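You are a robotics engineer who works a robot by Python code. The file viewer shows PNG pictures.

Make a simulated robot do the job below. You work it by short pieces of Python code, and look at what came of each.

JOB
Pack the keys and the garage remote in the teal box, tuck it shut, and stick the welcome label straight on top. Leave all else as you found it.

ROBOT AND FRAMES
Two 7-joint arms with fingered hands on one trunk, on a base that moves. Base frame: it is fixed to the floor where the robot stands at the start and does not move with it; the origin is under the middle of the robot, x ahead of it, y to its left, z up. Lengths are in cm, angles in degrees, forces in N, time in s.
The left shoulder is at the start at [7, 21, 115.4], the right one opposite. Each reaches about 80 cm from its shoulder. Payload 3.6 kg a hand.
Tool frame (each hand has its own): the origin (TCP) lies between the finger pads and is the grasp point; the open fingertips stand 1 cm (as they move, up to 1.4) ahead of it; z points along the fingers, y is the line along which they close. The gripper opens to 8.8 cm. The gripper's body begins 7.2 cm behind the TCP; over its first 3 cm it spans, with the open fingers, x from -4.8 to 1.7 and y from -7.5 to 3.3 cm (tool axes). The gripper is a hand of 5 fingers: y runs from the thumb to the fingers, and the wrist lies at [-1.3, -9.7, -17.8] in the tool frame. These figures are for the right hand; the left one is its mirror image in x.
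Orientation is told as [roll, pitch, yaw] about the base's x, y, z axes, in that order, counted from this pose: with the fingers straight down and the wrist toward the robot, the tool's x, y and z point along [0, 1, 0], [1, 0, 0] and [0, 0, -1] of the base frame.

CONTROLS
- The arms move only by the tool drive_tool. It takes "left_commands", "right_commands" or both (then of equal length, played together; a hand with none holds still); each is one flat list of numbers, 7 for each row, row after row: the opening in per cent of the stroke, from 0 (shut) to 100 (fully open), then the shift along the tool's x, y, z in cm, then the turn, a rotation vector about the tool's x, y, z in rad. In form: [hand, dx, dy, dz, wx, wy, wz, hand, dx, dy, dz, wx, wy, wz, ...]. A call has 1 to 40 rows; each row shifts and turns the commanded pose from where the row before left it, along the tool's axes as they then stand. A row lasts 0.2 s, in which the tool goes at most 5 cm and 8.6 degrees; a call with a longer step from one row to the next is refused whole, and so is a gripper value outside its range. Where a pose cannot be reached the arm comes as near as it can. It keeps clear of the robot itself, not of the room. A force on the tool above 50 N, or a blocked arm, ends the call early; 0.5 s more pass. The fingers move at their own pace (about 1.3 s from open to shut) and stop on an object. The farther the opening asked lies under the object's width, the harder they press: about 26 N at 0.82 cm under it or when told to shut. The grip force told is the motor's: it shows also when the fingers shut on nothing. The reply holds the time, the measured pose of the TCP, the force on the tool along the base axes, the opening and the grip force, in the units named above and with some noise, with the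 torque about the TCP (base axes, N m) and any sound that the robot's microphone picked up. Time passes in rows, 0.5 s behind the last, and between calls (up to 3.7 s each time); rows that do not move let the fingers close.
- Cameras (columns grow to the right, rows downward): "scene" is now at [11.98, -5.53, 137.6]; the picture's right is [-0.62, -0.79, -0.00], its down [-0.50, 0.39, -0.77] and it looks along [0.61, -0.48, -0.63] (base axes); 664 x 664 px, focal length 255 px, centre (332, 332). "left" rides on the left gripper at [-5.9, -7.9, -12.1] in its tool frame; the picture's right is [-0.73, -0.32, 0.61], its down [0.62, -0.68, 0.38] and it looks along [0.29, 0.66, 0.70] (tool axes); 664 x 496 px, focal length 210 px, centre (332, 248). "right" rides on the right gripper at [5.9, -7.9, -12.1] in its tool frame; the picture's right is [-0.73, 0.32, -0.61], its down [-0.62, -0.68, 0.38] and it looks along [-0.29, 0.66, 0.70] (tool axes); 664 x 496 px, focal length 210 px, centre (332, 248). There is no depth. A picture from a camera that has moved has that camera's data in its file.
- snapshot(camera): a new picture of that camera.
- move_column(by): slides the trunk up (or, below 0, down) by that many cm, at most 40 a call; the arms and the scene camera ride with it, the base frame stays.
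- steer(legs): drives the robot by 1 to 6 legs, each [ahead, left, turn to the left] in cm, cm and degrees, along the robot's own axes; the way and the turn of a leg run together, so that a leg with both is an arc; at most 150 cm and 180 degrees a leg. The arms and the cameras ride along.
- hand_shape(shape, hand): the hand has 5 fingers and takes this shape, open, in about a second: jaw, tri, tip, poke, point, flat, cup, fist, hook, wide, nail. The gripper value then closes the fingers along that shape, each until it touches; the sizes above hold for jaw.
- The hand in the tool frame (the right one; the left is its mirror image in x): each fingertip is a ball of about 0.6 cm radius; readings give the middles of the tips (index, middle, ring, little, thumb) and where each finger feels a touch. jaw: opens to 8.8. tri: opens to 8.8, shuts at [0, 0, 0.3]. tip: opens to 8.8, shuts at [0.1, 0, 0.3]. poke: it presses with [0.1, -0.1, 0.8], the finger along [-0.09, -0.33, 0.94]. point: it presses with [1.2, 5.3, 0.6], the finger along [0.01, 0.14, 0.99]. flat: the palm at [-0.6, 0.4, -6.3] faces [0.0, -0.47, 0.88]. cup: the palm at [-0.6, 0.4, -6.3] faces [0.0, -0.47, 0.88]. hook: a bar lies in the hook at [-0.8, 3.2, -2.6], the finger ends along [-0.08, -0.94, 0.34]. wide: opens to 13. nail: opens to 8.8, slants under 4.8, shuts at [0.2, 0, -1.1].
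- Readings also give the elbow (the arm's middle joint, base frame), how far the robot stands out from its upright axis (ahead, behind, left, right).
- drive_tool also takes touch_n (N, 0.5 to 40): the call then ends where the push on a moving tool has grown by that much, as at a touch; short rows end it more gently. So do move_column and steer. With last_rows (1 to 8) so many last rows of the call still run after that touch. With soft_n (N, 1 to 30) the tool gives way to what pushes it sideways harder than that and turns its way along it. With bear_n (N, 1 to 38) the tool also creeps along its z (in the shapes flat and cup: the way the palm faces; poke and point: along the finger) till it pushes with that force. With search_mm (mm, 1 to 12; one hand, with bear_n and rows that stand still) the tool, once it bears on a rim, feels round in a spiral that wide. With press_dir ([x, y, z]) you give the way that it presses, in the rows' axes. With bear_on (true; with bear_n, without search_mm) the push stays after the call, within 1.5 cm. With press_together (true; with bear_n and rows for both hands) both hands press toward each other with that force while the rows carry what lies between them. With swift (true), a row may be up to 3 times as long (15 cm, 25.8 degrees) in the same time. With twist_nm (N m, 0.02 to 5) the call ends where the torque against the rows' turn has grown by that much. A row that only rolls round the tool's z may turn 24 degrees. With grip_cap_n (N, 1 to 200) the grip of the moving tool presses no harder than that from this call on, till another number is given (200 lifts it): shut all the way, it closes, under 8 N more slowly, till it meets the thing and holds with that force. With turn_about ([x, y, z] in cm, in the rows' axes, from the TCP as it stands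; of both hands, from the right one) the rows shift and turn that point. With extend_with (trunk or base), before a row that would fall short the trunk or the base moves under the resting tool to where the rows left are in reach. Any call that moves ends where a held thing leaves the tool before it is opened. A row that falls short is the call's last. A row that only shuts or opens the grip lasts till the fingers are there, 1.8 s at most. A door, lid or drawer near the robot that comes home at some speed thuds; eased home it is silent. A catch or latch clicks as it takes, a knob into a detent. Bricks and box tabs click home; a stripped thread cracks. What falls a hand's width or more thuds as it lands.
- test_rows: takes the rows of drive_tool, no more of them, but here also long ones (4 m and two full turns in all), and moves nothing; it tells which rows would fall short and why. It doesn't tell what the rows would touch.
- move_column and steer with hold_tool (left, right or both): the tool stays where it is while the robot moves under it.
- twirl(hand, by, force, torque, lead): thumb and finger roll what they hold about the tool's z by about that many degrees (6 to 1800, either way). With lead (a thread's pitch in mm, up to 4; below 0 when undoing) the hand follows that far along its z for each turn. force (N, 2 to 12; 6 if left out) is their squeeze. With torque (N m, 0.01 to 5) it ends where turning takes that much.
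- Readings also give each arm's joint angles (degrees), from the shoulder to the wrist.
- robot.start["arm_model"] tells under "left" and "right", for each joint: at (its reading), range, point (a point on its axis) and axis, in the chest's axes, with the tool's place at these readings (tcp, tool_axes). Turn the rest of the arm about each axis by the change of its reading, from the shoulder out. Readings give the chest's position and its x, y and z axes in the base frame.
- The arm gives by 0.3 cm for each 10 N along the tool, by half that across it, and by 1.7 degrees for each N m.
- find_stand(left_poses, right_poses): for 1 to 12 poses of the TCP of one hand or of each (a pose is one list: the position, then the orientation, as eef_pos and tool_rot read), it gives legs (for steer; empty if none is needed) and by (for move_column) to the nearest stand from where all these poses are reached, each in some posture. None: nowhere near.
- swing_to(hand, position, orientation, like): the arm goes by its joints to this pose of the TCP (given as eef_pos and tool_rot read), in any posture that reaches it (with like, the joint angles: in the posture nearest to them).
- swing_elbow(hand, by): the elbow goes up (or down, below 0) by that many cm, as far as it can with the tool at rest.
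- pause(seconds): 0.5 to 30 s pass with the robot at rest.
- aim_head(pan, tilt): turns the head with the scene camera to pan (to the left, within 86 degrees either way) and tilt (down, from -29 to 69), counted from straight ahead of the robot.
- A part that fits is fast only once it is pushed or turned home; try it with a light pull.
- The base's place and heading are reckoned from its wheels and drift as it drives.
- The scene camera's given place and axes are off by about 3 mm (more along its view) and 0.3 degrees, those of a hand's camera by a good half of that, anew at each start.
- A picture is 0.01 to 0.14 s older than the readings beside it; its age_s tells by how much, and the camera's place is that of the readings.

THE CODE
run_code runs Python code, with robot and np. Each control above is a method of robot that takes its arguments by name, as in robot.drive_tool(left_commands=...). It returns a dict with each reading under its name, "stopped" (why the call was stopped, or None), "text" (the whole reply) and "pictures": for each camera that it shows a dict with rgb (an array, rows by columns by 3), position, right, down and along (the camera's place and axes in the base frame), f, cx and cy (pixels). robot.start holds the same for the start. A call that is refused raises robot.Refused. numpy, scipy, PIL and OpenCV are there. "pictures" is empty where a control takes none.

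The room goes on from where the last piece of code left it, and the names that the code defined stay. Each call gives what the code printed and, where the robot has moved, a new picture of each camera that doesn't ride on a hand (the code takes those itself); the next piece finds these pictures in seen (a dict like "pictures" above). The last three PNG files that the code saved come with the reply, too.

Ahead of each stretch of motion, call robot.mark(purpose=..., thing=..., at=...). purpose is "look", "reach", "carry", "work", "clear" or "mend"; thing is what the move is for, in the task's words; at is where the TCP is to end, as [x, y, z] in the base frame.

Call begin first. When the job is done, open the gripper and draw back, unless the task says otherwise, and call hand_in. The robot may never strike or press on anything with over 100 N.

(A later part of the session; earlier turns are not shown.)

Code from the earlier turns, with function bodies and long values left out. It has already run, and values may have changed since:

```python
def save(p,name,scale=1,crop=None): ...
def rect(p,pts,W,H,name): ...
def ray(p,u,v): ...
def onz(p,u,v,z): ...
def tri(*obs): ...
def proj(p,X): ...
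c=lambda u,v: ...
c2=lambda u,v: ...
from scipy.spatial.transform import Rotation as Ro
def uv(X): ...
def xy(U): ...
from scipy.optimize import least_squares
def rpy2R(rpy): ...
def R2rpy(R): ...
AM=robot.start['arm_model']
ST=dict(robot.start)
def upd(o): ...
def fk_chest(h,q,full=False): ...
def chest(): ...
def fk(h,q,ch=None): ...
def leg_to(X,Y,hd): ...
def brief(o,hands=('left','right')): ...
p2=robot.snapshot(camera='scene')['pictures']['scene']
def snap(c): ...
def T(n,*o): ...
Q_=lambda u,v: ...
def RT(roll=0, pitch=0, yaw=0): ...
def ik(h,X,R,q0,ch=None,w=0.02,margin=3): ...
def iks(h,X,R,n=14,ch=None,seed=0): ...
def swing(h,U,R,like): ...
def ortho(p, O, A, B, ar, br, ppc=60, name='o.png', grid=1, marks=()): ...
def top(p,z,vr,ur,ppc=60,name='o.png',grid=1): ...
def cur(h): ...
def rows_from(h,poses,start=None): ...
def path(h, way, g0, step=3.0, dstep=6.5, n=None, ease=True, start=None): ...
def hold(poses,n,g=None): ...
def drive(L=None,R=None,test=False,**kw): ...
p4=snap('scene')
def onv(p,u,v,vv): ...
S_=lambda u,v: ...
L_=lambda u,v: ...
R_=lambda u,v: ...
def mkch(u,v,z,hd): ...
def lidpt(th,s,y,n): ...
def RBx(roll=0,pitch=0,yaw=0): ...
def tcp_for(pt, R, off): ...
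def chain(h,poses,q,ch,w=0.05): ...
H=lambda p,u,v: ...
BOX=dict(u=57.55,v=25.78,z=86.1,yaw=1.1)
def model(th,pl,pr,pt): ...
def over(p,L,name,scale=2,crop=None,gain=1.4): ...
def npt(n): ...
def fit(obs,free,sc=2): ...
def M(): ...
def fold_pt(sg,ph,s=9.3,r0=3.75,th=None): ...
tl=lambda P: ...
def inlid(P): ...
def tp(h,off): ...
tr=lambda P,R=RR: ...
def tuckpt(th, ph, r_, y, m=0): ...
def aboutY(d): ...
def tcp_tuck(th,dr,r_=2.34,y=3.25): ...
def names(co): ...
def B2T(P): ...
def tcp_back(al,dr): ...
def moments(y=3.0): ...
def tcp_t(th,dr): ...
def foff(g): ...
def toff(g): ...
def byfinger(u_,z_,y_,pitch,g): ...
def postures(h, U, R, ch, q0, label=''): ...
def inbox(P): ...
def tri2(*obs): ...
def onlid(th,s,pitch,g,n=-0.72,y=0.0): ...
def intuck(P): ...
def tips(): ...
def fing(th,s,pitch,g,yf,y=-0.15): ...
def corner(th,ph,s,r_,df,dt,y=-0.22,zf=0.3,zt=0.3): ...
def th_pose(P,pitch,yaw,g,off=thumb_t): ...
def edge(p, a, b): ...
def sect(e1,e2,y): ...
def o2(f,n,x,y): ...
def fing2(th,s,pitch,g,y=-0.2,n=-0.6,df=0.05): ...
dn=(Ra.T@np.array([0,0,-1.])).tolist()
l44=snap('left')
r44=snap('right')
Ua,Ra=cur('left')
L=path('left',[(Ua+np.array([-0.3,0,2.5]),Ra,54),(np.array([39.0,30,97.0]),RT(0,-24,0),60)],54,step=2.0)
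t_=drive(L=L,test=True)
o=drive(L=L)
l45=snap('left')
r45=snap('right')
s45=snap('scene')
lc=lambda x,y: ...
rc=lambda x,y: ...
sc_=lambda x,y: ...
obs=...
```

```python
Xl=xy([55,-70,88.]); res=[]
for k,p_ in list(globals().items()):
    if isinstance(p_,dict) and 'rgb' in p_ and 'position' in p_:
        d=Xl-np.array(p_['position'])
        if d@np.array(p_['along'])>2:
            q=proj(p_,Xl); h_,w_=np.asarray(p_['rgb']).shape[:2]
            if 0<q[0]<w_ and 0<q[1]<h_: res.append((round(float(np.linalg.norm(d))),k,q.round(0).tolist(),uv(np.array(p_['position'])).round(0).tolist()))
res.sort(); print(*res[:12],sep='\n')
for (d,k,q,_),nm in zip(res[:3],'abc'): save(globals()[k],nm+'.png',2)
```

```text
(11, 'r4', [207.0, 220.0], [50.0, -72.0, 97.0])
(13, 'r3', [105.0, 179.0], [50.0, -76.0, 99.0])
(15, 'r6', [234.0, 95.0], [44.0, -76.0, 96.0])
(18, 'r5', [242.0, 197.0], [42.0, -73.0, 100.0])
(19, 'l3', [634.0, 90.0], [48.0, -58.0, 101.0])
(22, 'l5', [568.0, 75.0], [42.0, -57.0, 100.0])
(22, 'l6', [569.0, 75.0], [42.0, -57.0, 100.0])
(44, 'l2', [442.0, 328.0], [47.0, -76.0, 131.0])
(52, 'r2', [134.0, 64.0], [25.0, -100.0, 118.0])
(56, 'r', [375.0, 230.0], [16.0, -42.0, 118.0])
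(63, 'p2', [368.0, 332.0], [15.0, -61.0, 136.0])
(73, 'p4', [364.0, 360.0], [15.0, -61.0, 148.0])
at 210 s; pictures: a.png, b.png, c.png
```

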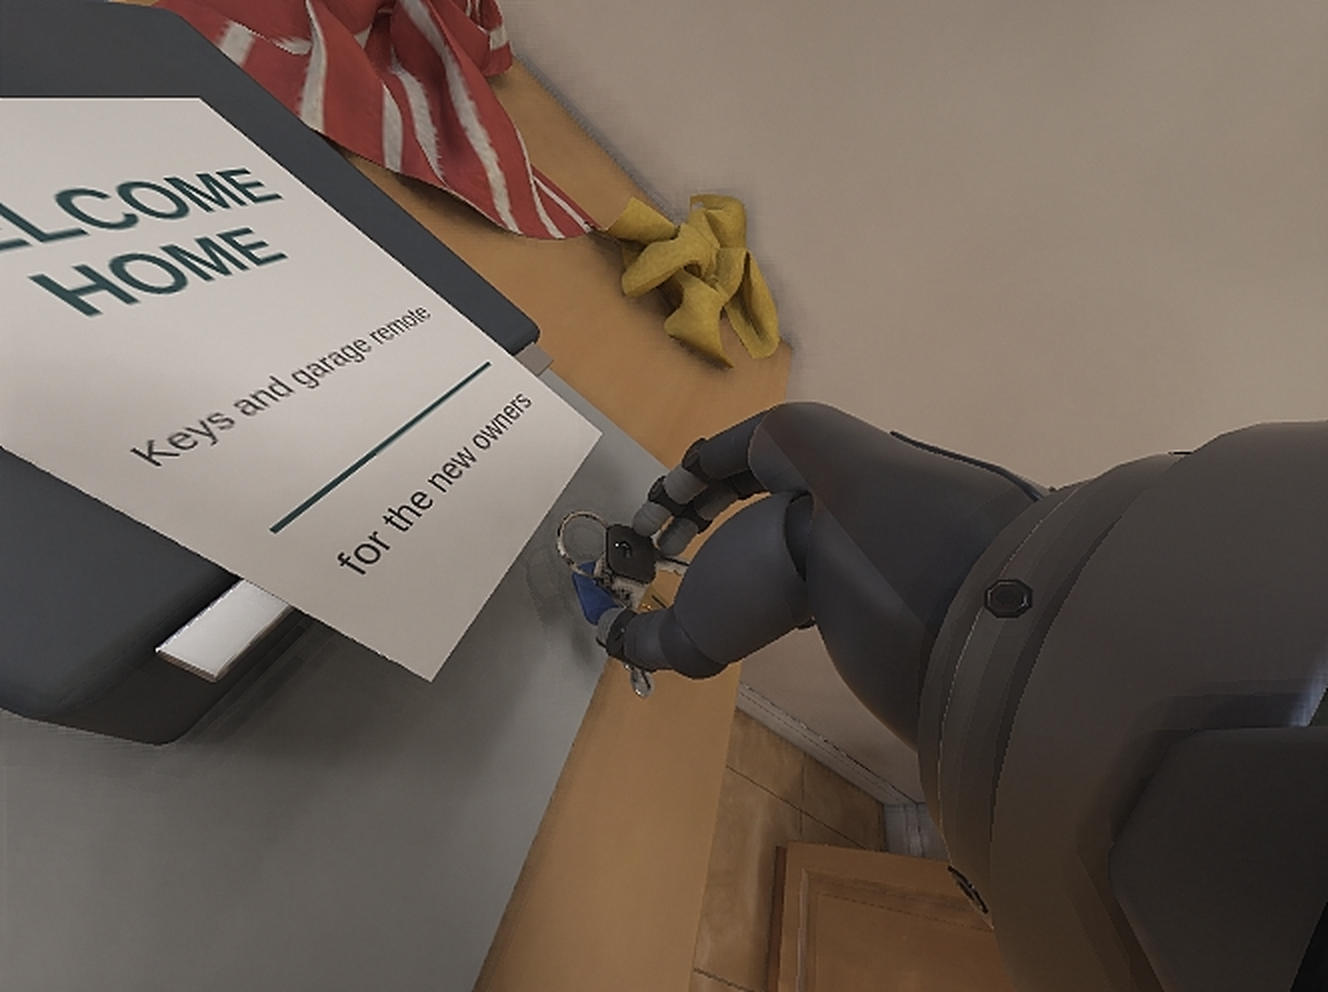

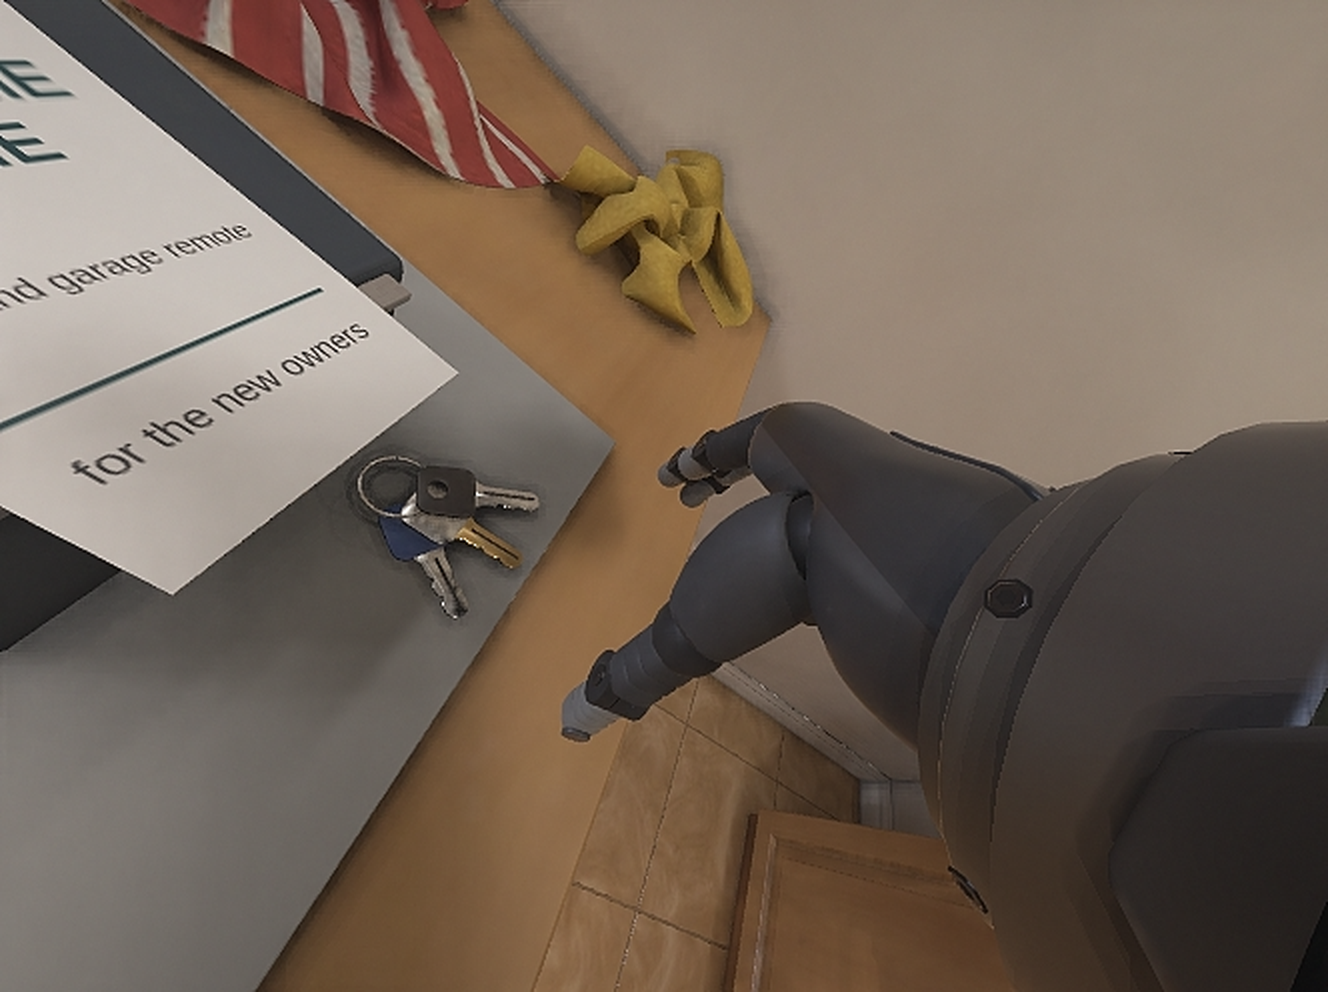

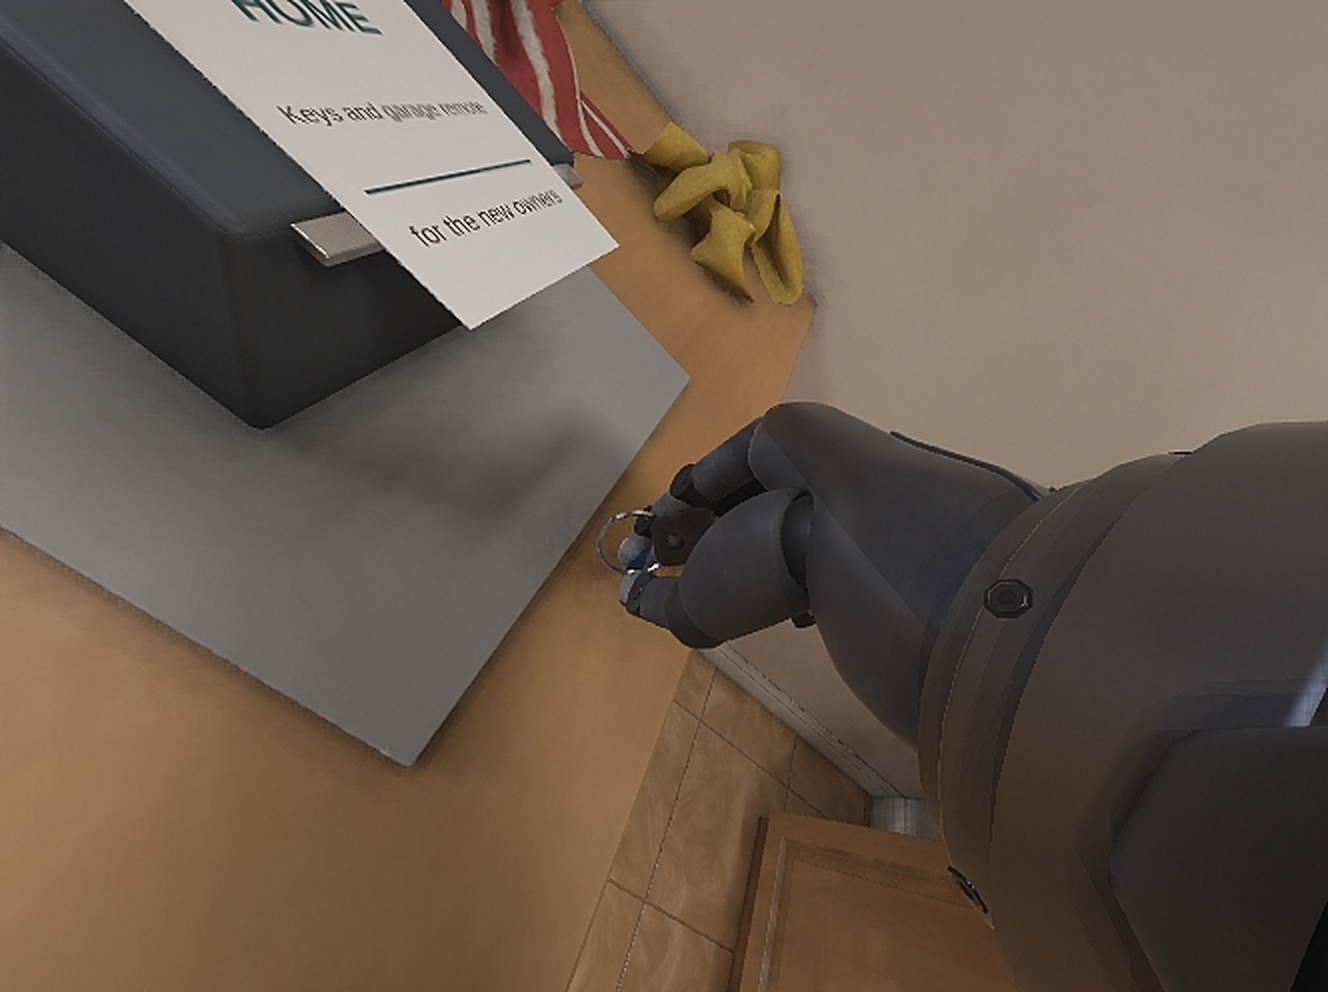

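```python
save(p2,'a.png',2); save(p4,'b.png',2)
def postures(h,U,R,ch,q0,label='',q2s=(10,20,30,45,60)):
    X=xy(U); res=[]
    cp,cR=ch; Xc=cR.T@(X-cp); Rc=cR.T@R
    for q2 in q2s:
        def f(x):
            q=np.r_[x[0],q2,x[1:]]; p_,r_=fk_chest(h,q); return np.r_[p_-Xc,Ro.from_matrix(r_@Rc.T).as_rotvec()*30]
        s=least_squares(f,np.r_[q0[0],q0[2:]],max_nfev=60); q=np.r_[s.x[0],q2,s.x[1:]]
        if np.abs(s.fun).max()<0.2: res.append((q.round(0).astype(int).tolist(),uv(fk(h,q,ch)[2][3]).round(0).tolist()))
    print(label); [print('   ',*r) for r in res]
for (u_,v_,z_,hd) in [(2,-61,127,0),(2,-68,127,0),(2,-68,139,0),(2,-75,127,15),(4,-80,127,25),(4,-80,139,25)]:
    postures('right',np.array([55,-72,88.]),RT(0,-68,90),mkch(u_,v_,z_,hd),np.array([30,30,-30,70,-110,-70,100.]),f'{u_,v_,z_,hd}')
print(AM['right']['range'])
```

```text
(2, -61, 127, 0)
(2, -68, 127, 0)
(2, -68, 139, 0)
(2, -75, 127, 15)
    [29, 10, -1, 31, -64, 92, 61] [32.0, -94.0, 102.0]
    [34, 20, -43, 31, -23, 85, 53] [34.0, -97.0, 104.0]
(4, -80, 127, 25)
    [14, 10, 8, 55, -64, 85, 67] [30.0, -97.0, 98.0]
    [14, 20, -12, 55, -42, 76, 61] [32.0, -101.0, 100.0]
    [19, 30, -36, 55, -18, 70, 51] [35.0, -104.0, 102.0]
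(4, -80, 139, 25)
[[-66.0, 170.0], [-23.0, 147.0], [-147.0, 147.0], [2.0, 144.0], [-164.0, 164.0], [-81.0, 81.0], [-172.0, 172.0]]
at 210 s; pictures: a.png, b.png
```

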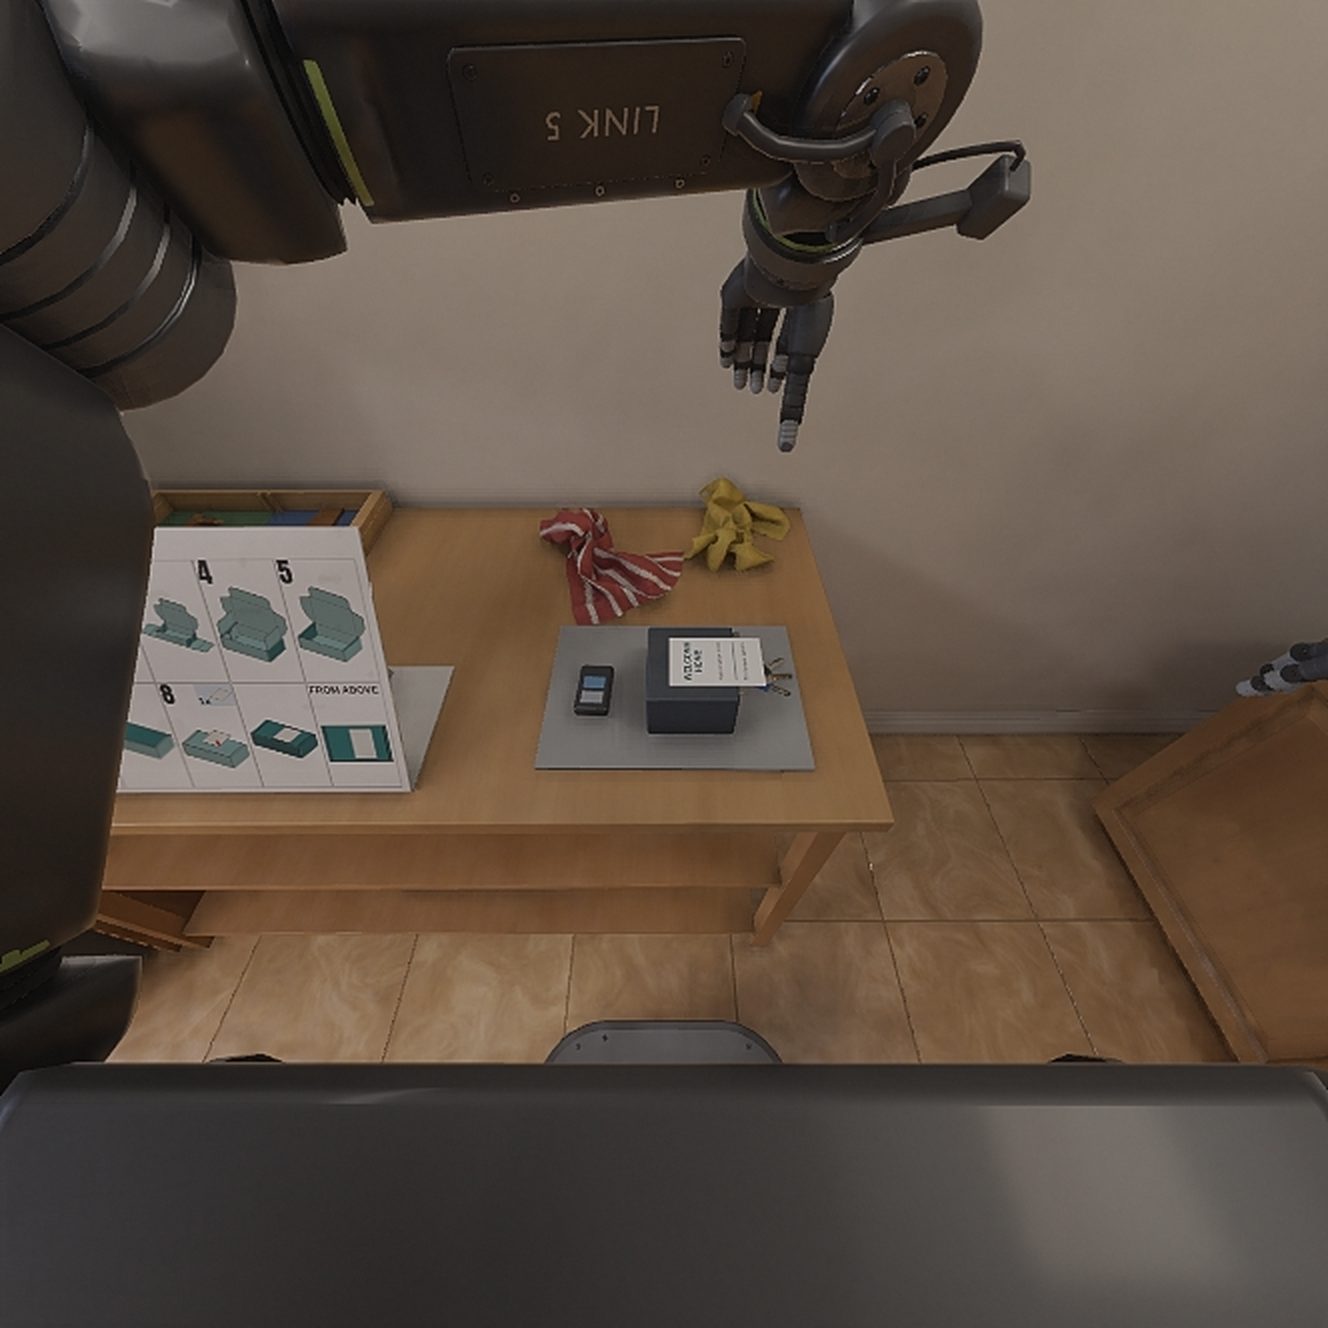

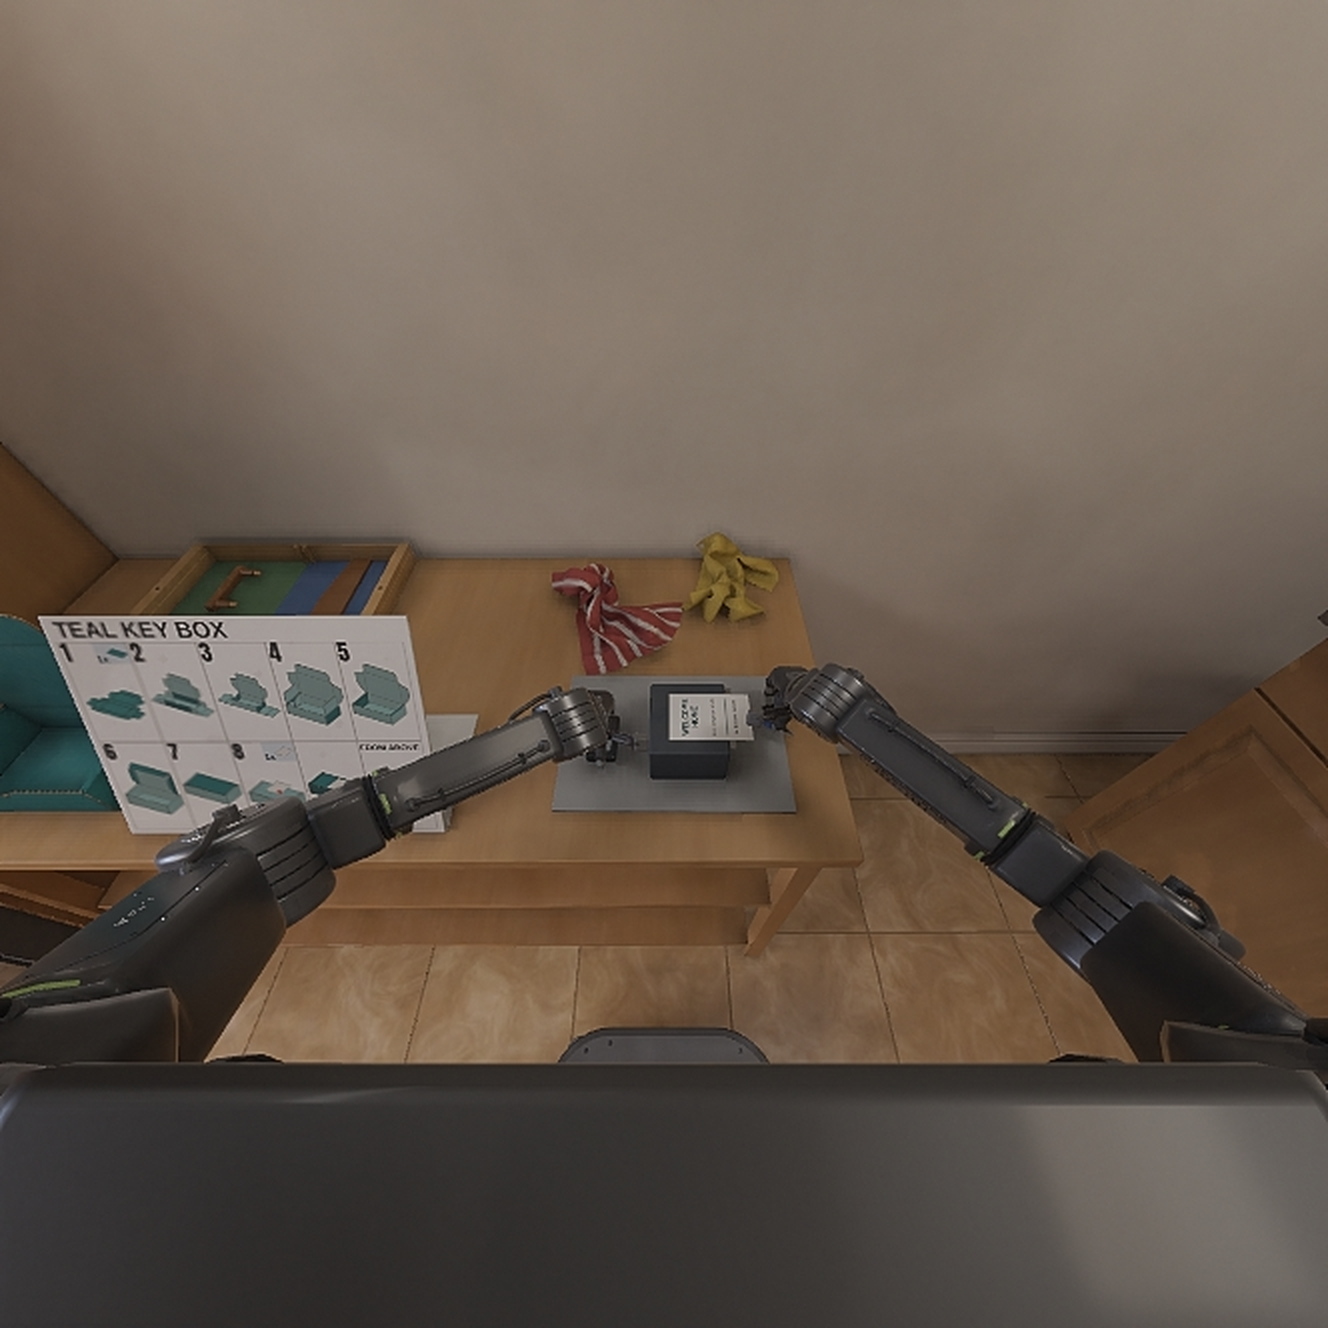

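```python
print('cabinet floor',uv(onz(p2,1093/2,805/2,0)),uv(onz(p2,1240/2,1060/2,0)),'table leg',uv(onz(p2,765/2,945/2,0)),'base front',uv(onz(p2,332,1020/2,28)),uv(onz(p2,332,1020/2,20)))
for (u_,v_,z_,hd) in [(2,-85,127,25),(2,-92,127,25),(2,-92,127,35),(4,-100,127,35),(2,-92,120,25),(2,-90,127,15)]:
    postures('right',np.array([55,-72,88.]),RT(0,-68,90),mkch(u_,v_,z_,hd),np.array([14,20,-12,55,-42,60,61.]),f'{u_,v_,z_,hd}',q2s=(10,20,30,40))
for (u_,v_,z_,hd) in [(-6,11,127,0),(-4,20,127,0),(-3,14,127,12)]:
    postures('right',np.array([49,25,89.5]),RT(0,-68,5),mkch(u_,v_,z_,hd),np.array([10,20,-60,80,-110,-60,150.]),f'box {u_,v_,z_,hd}',q2s=(-10,0,10,20))
    postures('left',np.array([57,29,86.5]),RT(0,-15,-55),mkch(u_,v_,z_,hd),np.array([25,20,-40,70,30,-60,20.]),f'box left {u_,v_,z_,hd}',q2s=(0,10,20,30))
```

```text
cabinet floor [  77.35 -181.7     0.  ] [  20.54 -182.38    0.  ] table leg [ 41.52 -85.04   0.  ] base front [ 24.23 -61.18  28.  ] [ 24.92 -61.16  20.  ]
(2, -85, 127, 25)
    [22, 10, -2, 43, -57, 80, 61] [32.0, -100.0, 100.0]
    [25, 20, -31, 43, -28, 72, 53] [34.0, -103.0, 102.0]
    [43, 30, -90, 44, 30, 72, 32] [40.0, -104.0, 107.0]
(2, -92, 127, 25)
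    [33, 10, -31, 31, -31, 72, 50] [36.0, -104.0, 103.0]
(2, -92, 127, 35)
    [18, 10, 3, 49, -56, 73, 61] [33.0, -103.0, 99.0]
    [19, 20, -20, 49, -31, 66, 53] [35.0, -106.0, 101.0]
    [28, 30, -52, 49, 3, 63, 39] [39.0, -108.0, 103.0]
(4, -100, 127, 35)
    [25, 10, -20, 42, -36, 63, 50] [37.0, -108.0, 101.0]
    [34, 20, -58, 42, 7, 59, 35] [41.0, -110.0, 103.0]
(2, -92, 120, 25)
    [22, 10, -13, 61, -53, 63, 71] [32.0, -106.0, 93.0]
    [27, 20, -34, 61, -29, 55, 61] [35.0, -110.0, 95.0]
    [40, 30, -68, 61, 11, 52, 41] [40.0, -112.0, 100.0]
(2, -90, 127, 15)
box (-6, 11, 127, 0)
box left (-6, 11, 127, 0)
    [38, 0, 22, 52, 37, -75, -80] [22.0, 33.0, 105.0]
    [37, 10, 0, 52, 56, -67, -72] [21.0, 38.0, 104.0]
    [38, 20, -22, 52, 75, -57, -67] [21.0, 42.0, 106.0]
    [47, 30, -52, 52, 102, -44, -67] [22.0, 46.0, 109.0]
box (-4, 20, 127, 0)
    [3, -10, -32, 68, -141, -42, 134] [7.0, 6.0, 97.0]
    [12, 0, -53, 68, -112, -53, 122] [11.0, 1.0, 97.0]
box left (-4, 20, 127, 0)
    [30, 0, 0, 64, 45, -66, -63] [21.0, 41.0, 102.0]
    [32, 10, -17, 64, 58, -58, -56] [21.0, 46.0, 103.0]
    [37, 20, -37, 64, 72, -47, -50] [22.0, 50.0, 105.0]
    [53, 30, -73, 64, 100, -29, -47] [26.0, 54.0, 111.0]
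box (-3, 14, 127, 12)
    [1, -10, -30, 69, -133, -49, 125] [10.0, 2.0, 97.0]
    [10, 0, -49, 69, -109, -61, 116] [15.0, -1.0, 97.0]
box left (-3, 14, 127, 12)
    [41, 0, -15, 47, 57, -62, -70] [21.0, 40.0, 106.0]
    [46, 10, -43, 47, 82, -51, -65] [22.0, 44.0, 107.0]
at 210 s; pictures: none, as the robot has not moved
```

```python
Xs=xy([5,-88,0]); leg=leg_to(Xs[0],Xs[1],9.5+28); print(leg)
# check the hands' sweep along the arc
x0,y0,h0=ST['robot x, y, heading']
def along_leg(leg,t):
    th=np.radians(leg[2])*t; d=np.array(leg[:2])*t
    if abs(th)>1e-6: d=np.array([[np.sin(th),-(1-np.cos(th))],[1-np.cos(th),np.sin(th)]])/th@d
    h=np.radians(h0); Rh=lambda a:np.array([[np.cos(a),-np.sin(a)],[np.sin(a),np.cos(a)]])
    c=np.array([x0,y0])+Rh(h)@d
    return [uv(np.r_[c+Rh(th)@(np.array(P[:2])-[x0,y0]),P[2]]).round(0).tolist() for P in ([x0,y0,0],ST['left_eef_pos'],ST['right_eef_pos'])]
for t in (0,.25,.5,.75,1): print(along_leg(leg,t))
robot.mark(purpose='reach',thing='welcome label',at=xy([55,-72,88]).tolist())
o=upd(robot.steer(legs=[leg])); brief(o)
if o['stopped'] is None:
    o=upd(robot.move_column(by=-14,hold_tool='both')); brief(o)
s46=snap('scene'); l46=snap('left'); r46=snap('right')
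save(s46,'a.png',2); save(l46,'b.png',2); save(r46,'c.png',2)
```

```text
[-13.627775855964243, -99.02448980398799, 27.1]
[[-6.0, 10.0, 0.0], [39.0, 30.0, 97.0], [39.0, 13.0, 94.0]]
[[-8.0, -15.0, 0.0], [35.0, 10.0, 97.0], [37.0, -7.0, 94.0]]
[[-7.0, -39.0, 0.0], [33.0, -10.0, 97.0], [37.0, -27.0, 94.0]]
[[-2.0, -64.0, 0.0], [34.0, -30.0, 97.0], [40.0, -46.0, 94.0]]
[[5.0, -88.0, 0.0], [36.0, -50.0, 97.0], [44.0, -65.0, 94.0]]
stopped: None | clock 214.9 | base [20.4, -83.52, 39.6] chest [20.52, -82.95, 138.95]
left uv [ 36.1  -46.39  96.91] rot [-0.4, -23.3, 38.9] F [0.5, 0.2, -0.3] T [-0.02, -0.02, 0.0] gap 5.16 gf 0.1 q [-4.1, 39.7, -37.0, 115.2, -25.2, -47.7, 66.7] elb [ -6.98 -48.   114.33]
right uv [ 44.86 -61.49  93.57] rot [0.2, -25.6, 48.5] F [0.8, 0.5, 0.3] T [-0.02, -0.01, 0.0] gap 8.66 gf 0.2 q [15.8, 18.8, -67.8, 96.5, -38.9, -58.2, 78.1] elb [  34.77 -101.72  110.81]
stopped: None | clock 217.6 | base [20.4, -83.52, 39.6] chest [20.43, -82.96, 124.88]
left uv [ 36.23 -46.41  96.96] rot [-0.4, -23.5, 38.9] F [1.2, 0.5, -0.1] T [-0.03, 0.05, -0.02] gap 5.16 gf 0.0 q [5.1, 47.6, -32.5, 137.6, -4.9, -69.4, 56.7] elb [ -5.11 -42.65 103.41]
right uv [ 44.89 -61.57  93.61] rot [0.4, -25.7, 48.4] F [0.4, -0.7, 0.2] T [0.01, 0.04, 0.0] gap 8.66 gf 0.1 q [22.1, 20.2, -63.6, 120.6, -24.0, -77.7, 60.2] elb [  37.91 -101.09   97.78]
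at 218 s; pictures: scene, a.png, b.png, c.png
```

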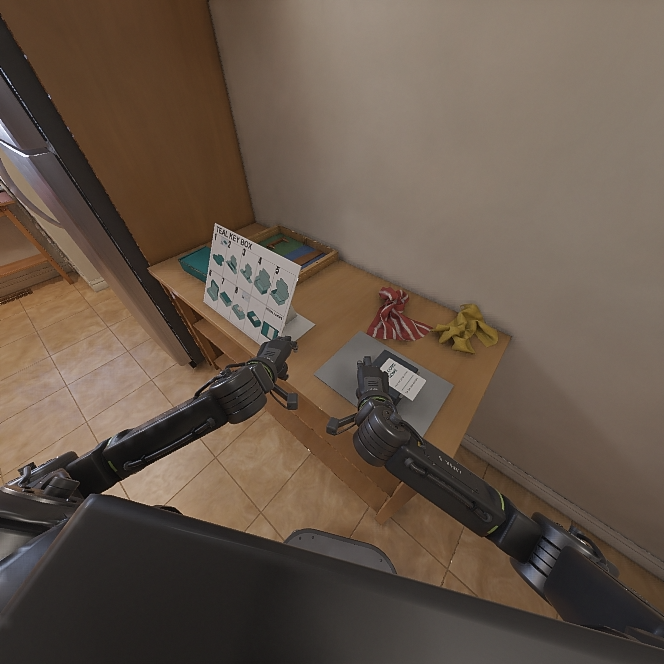

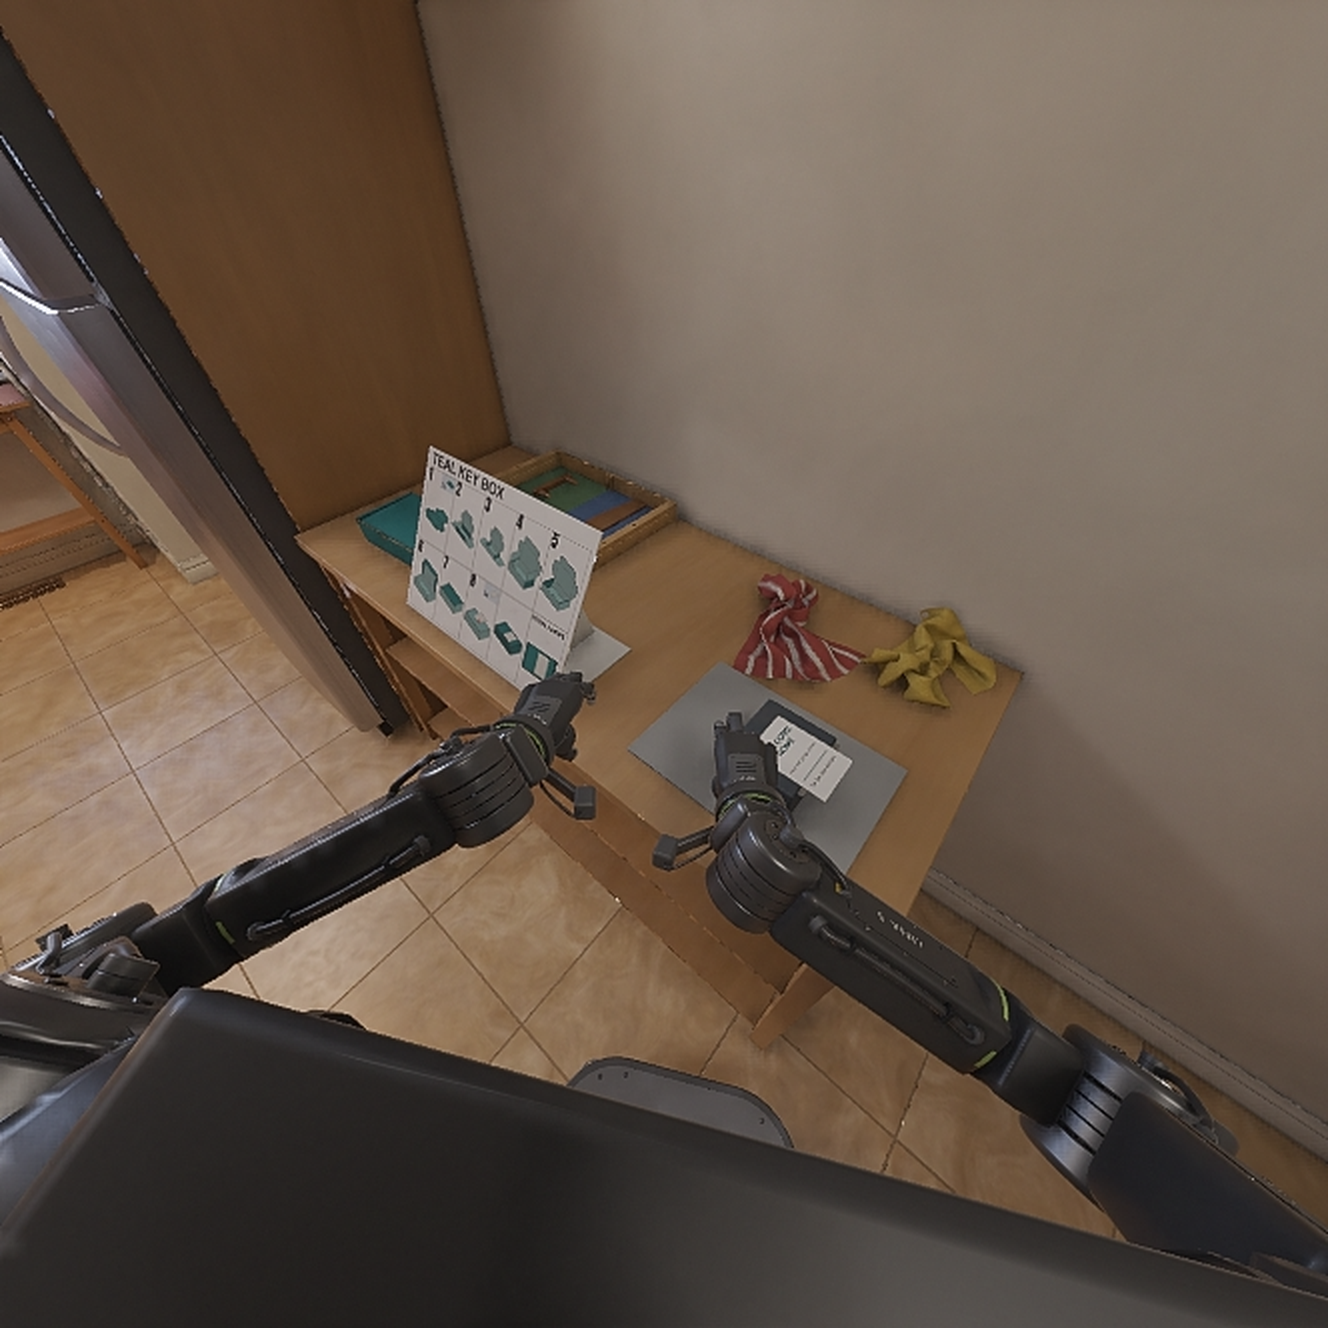

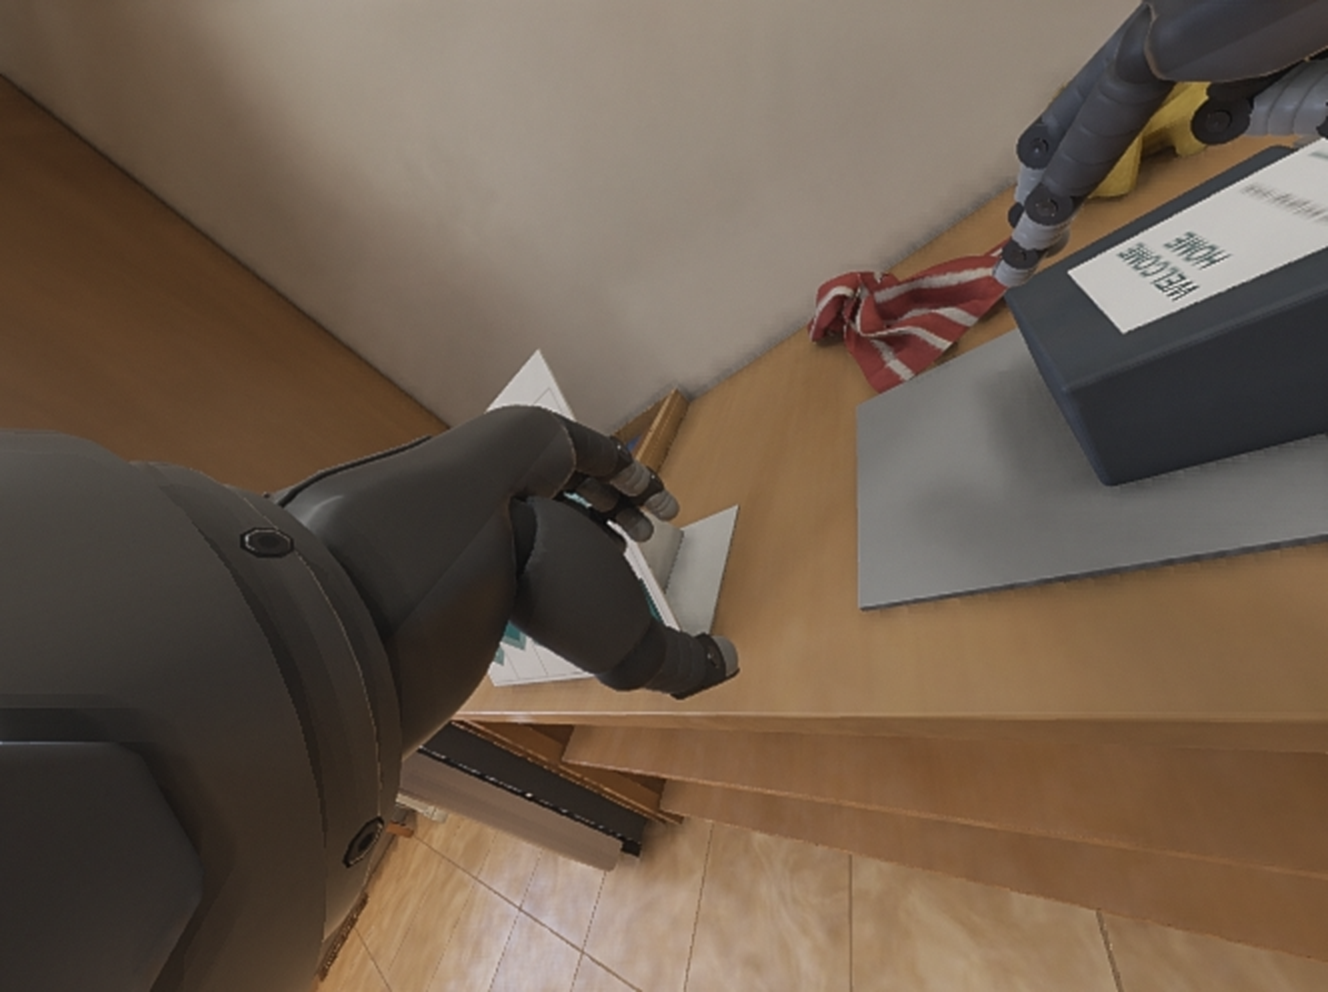

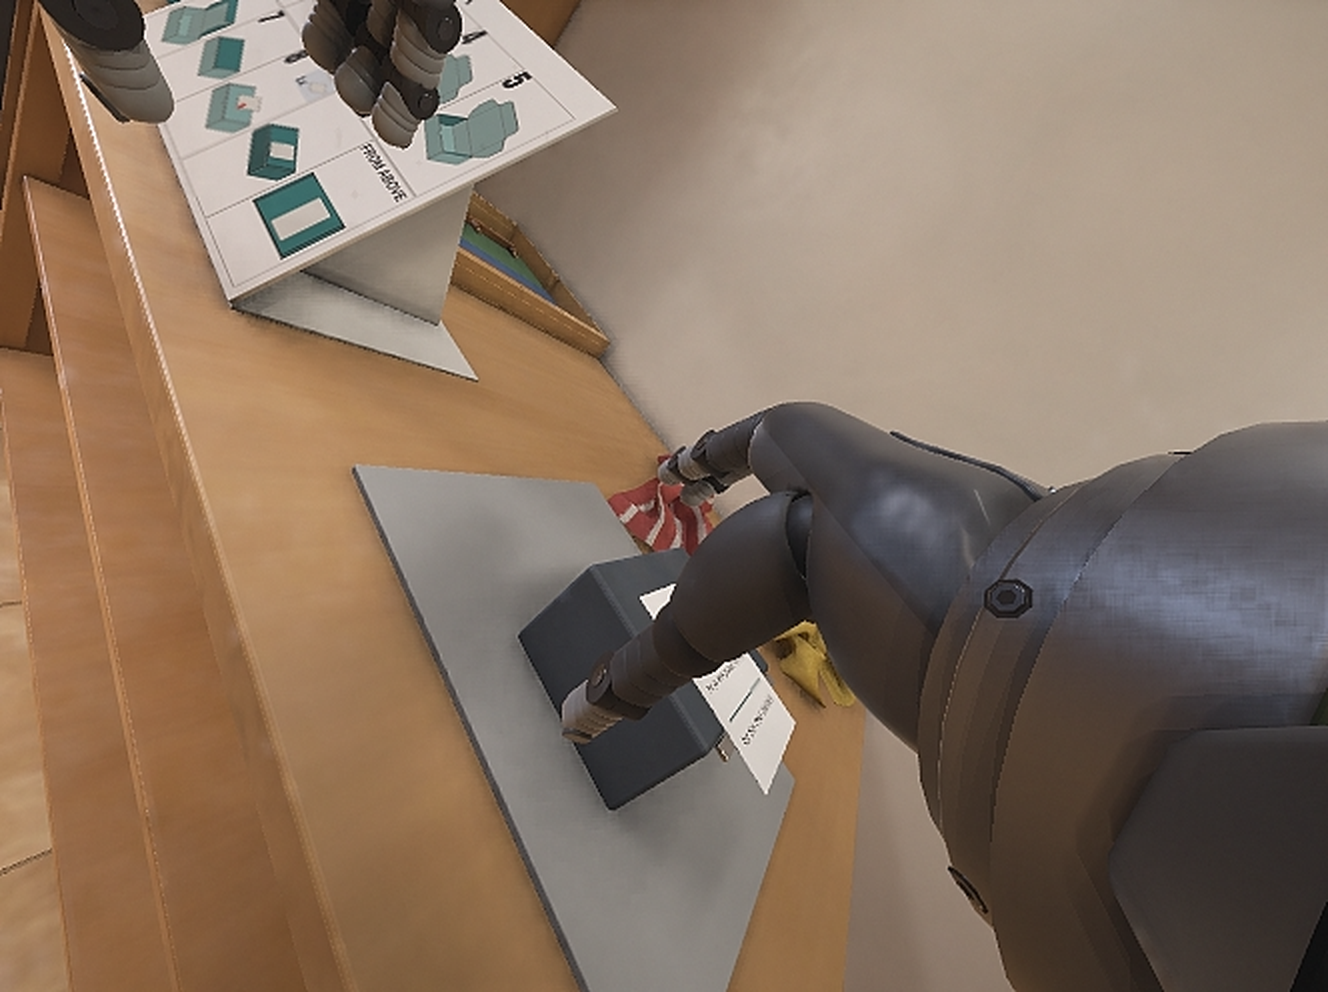

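```python
save(s46,'a.png',14,crop=(365,340,445,415)); save(r46,'b.png',9,crop=(300,280,420,410)); save(l46,'c.png',8,crop=(500,60,664,190))
```

```text
at 218 s; pictures: a.png, b.png, c.png
```

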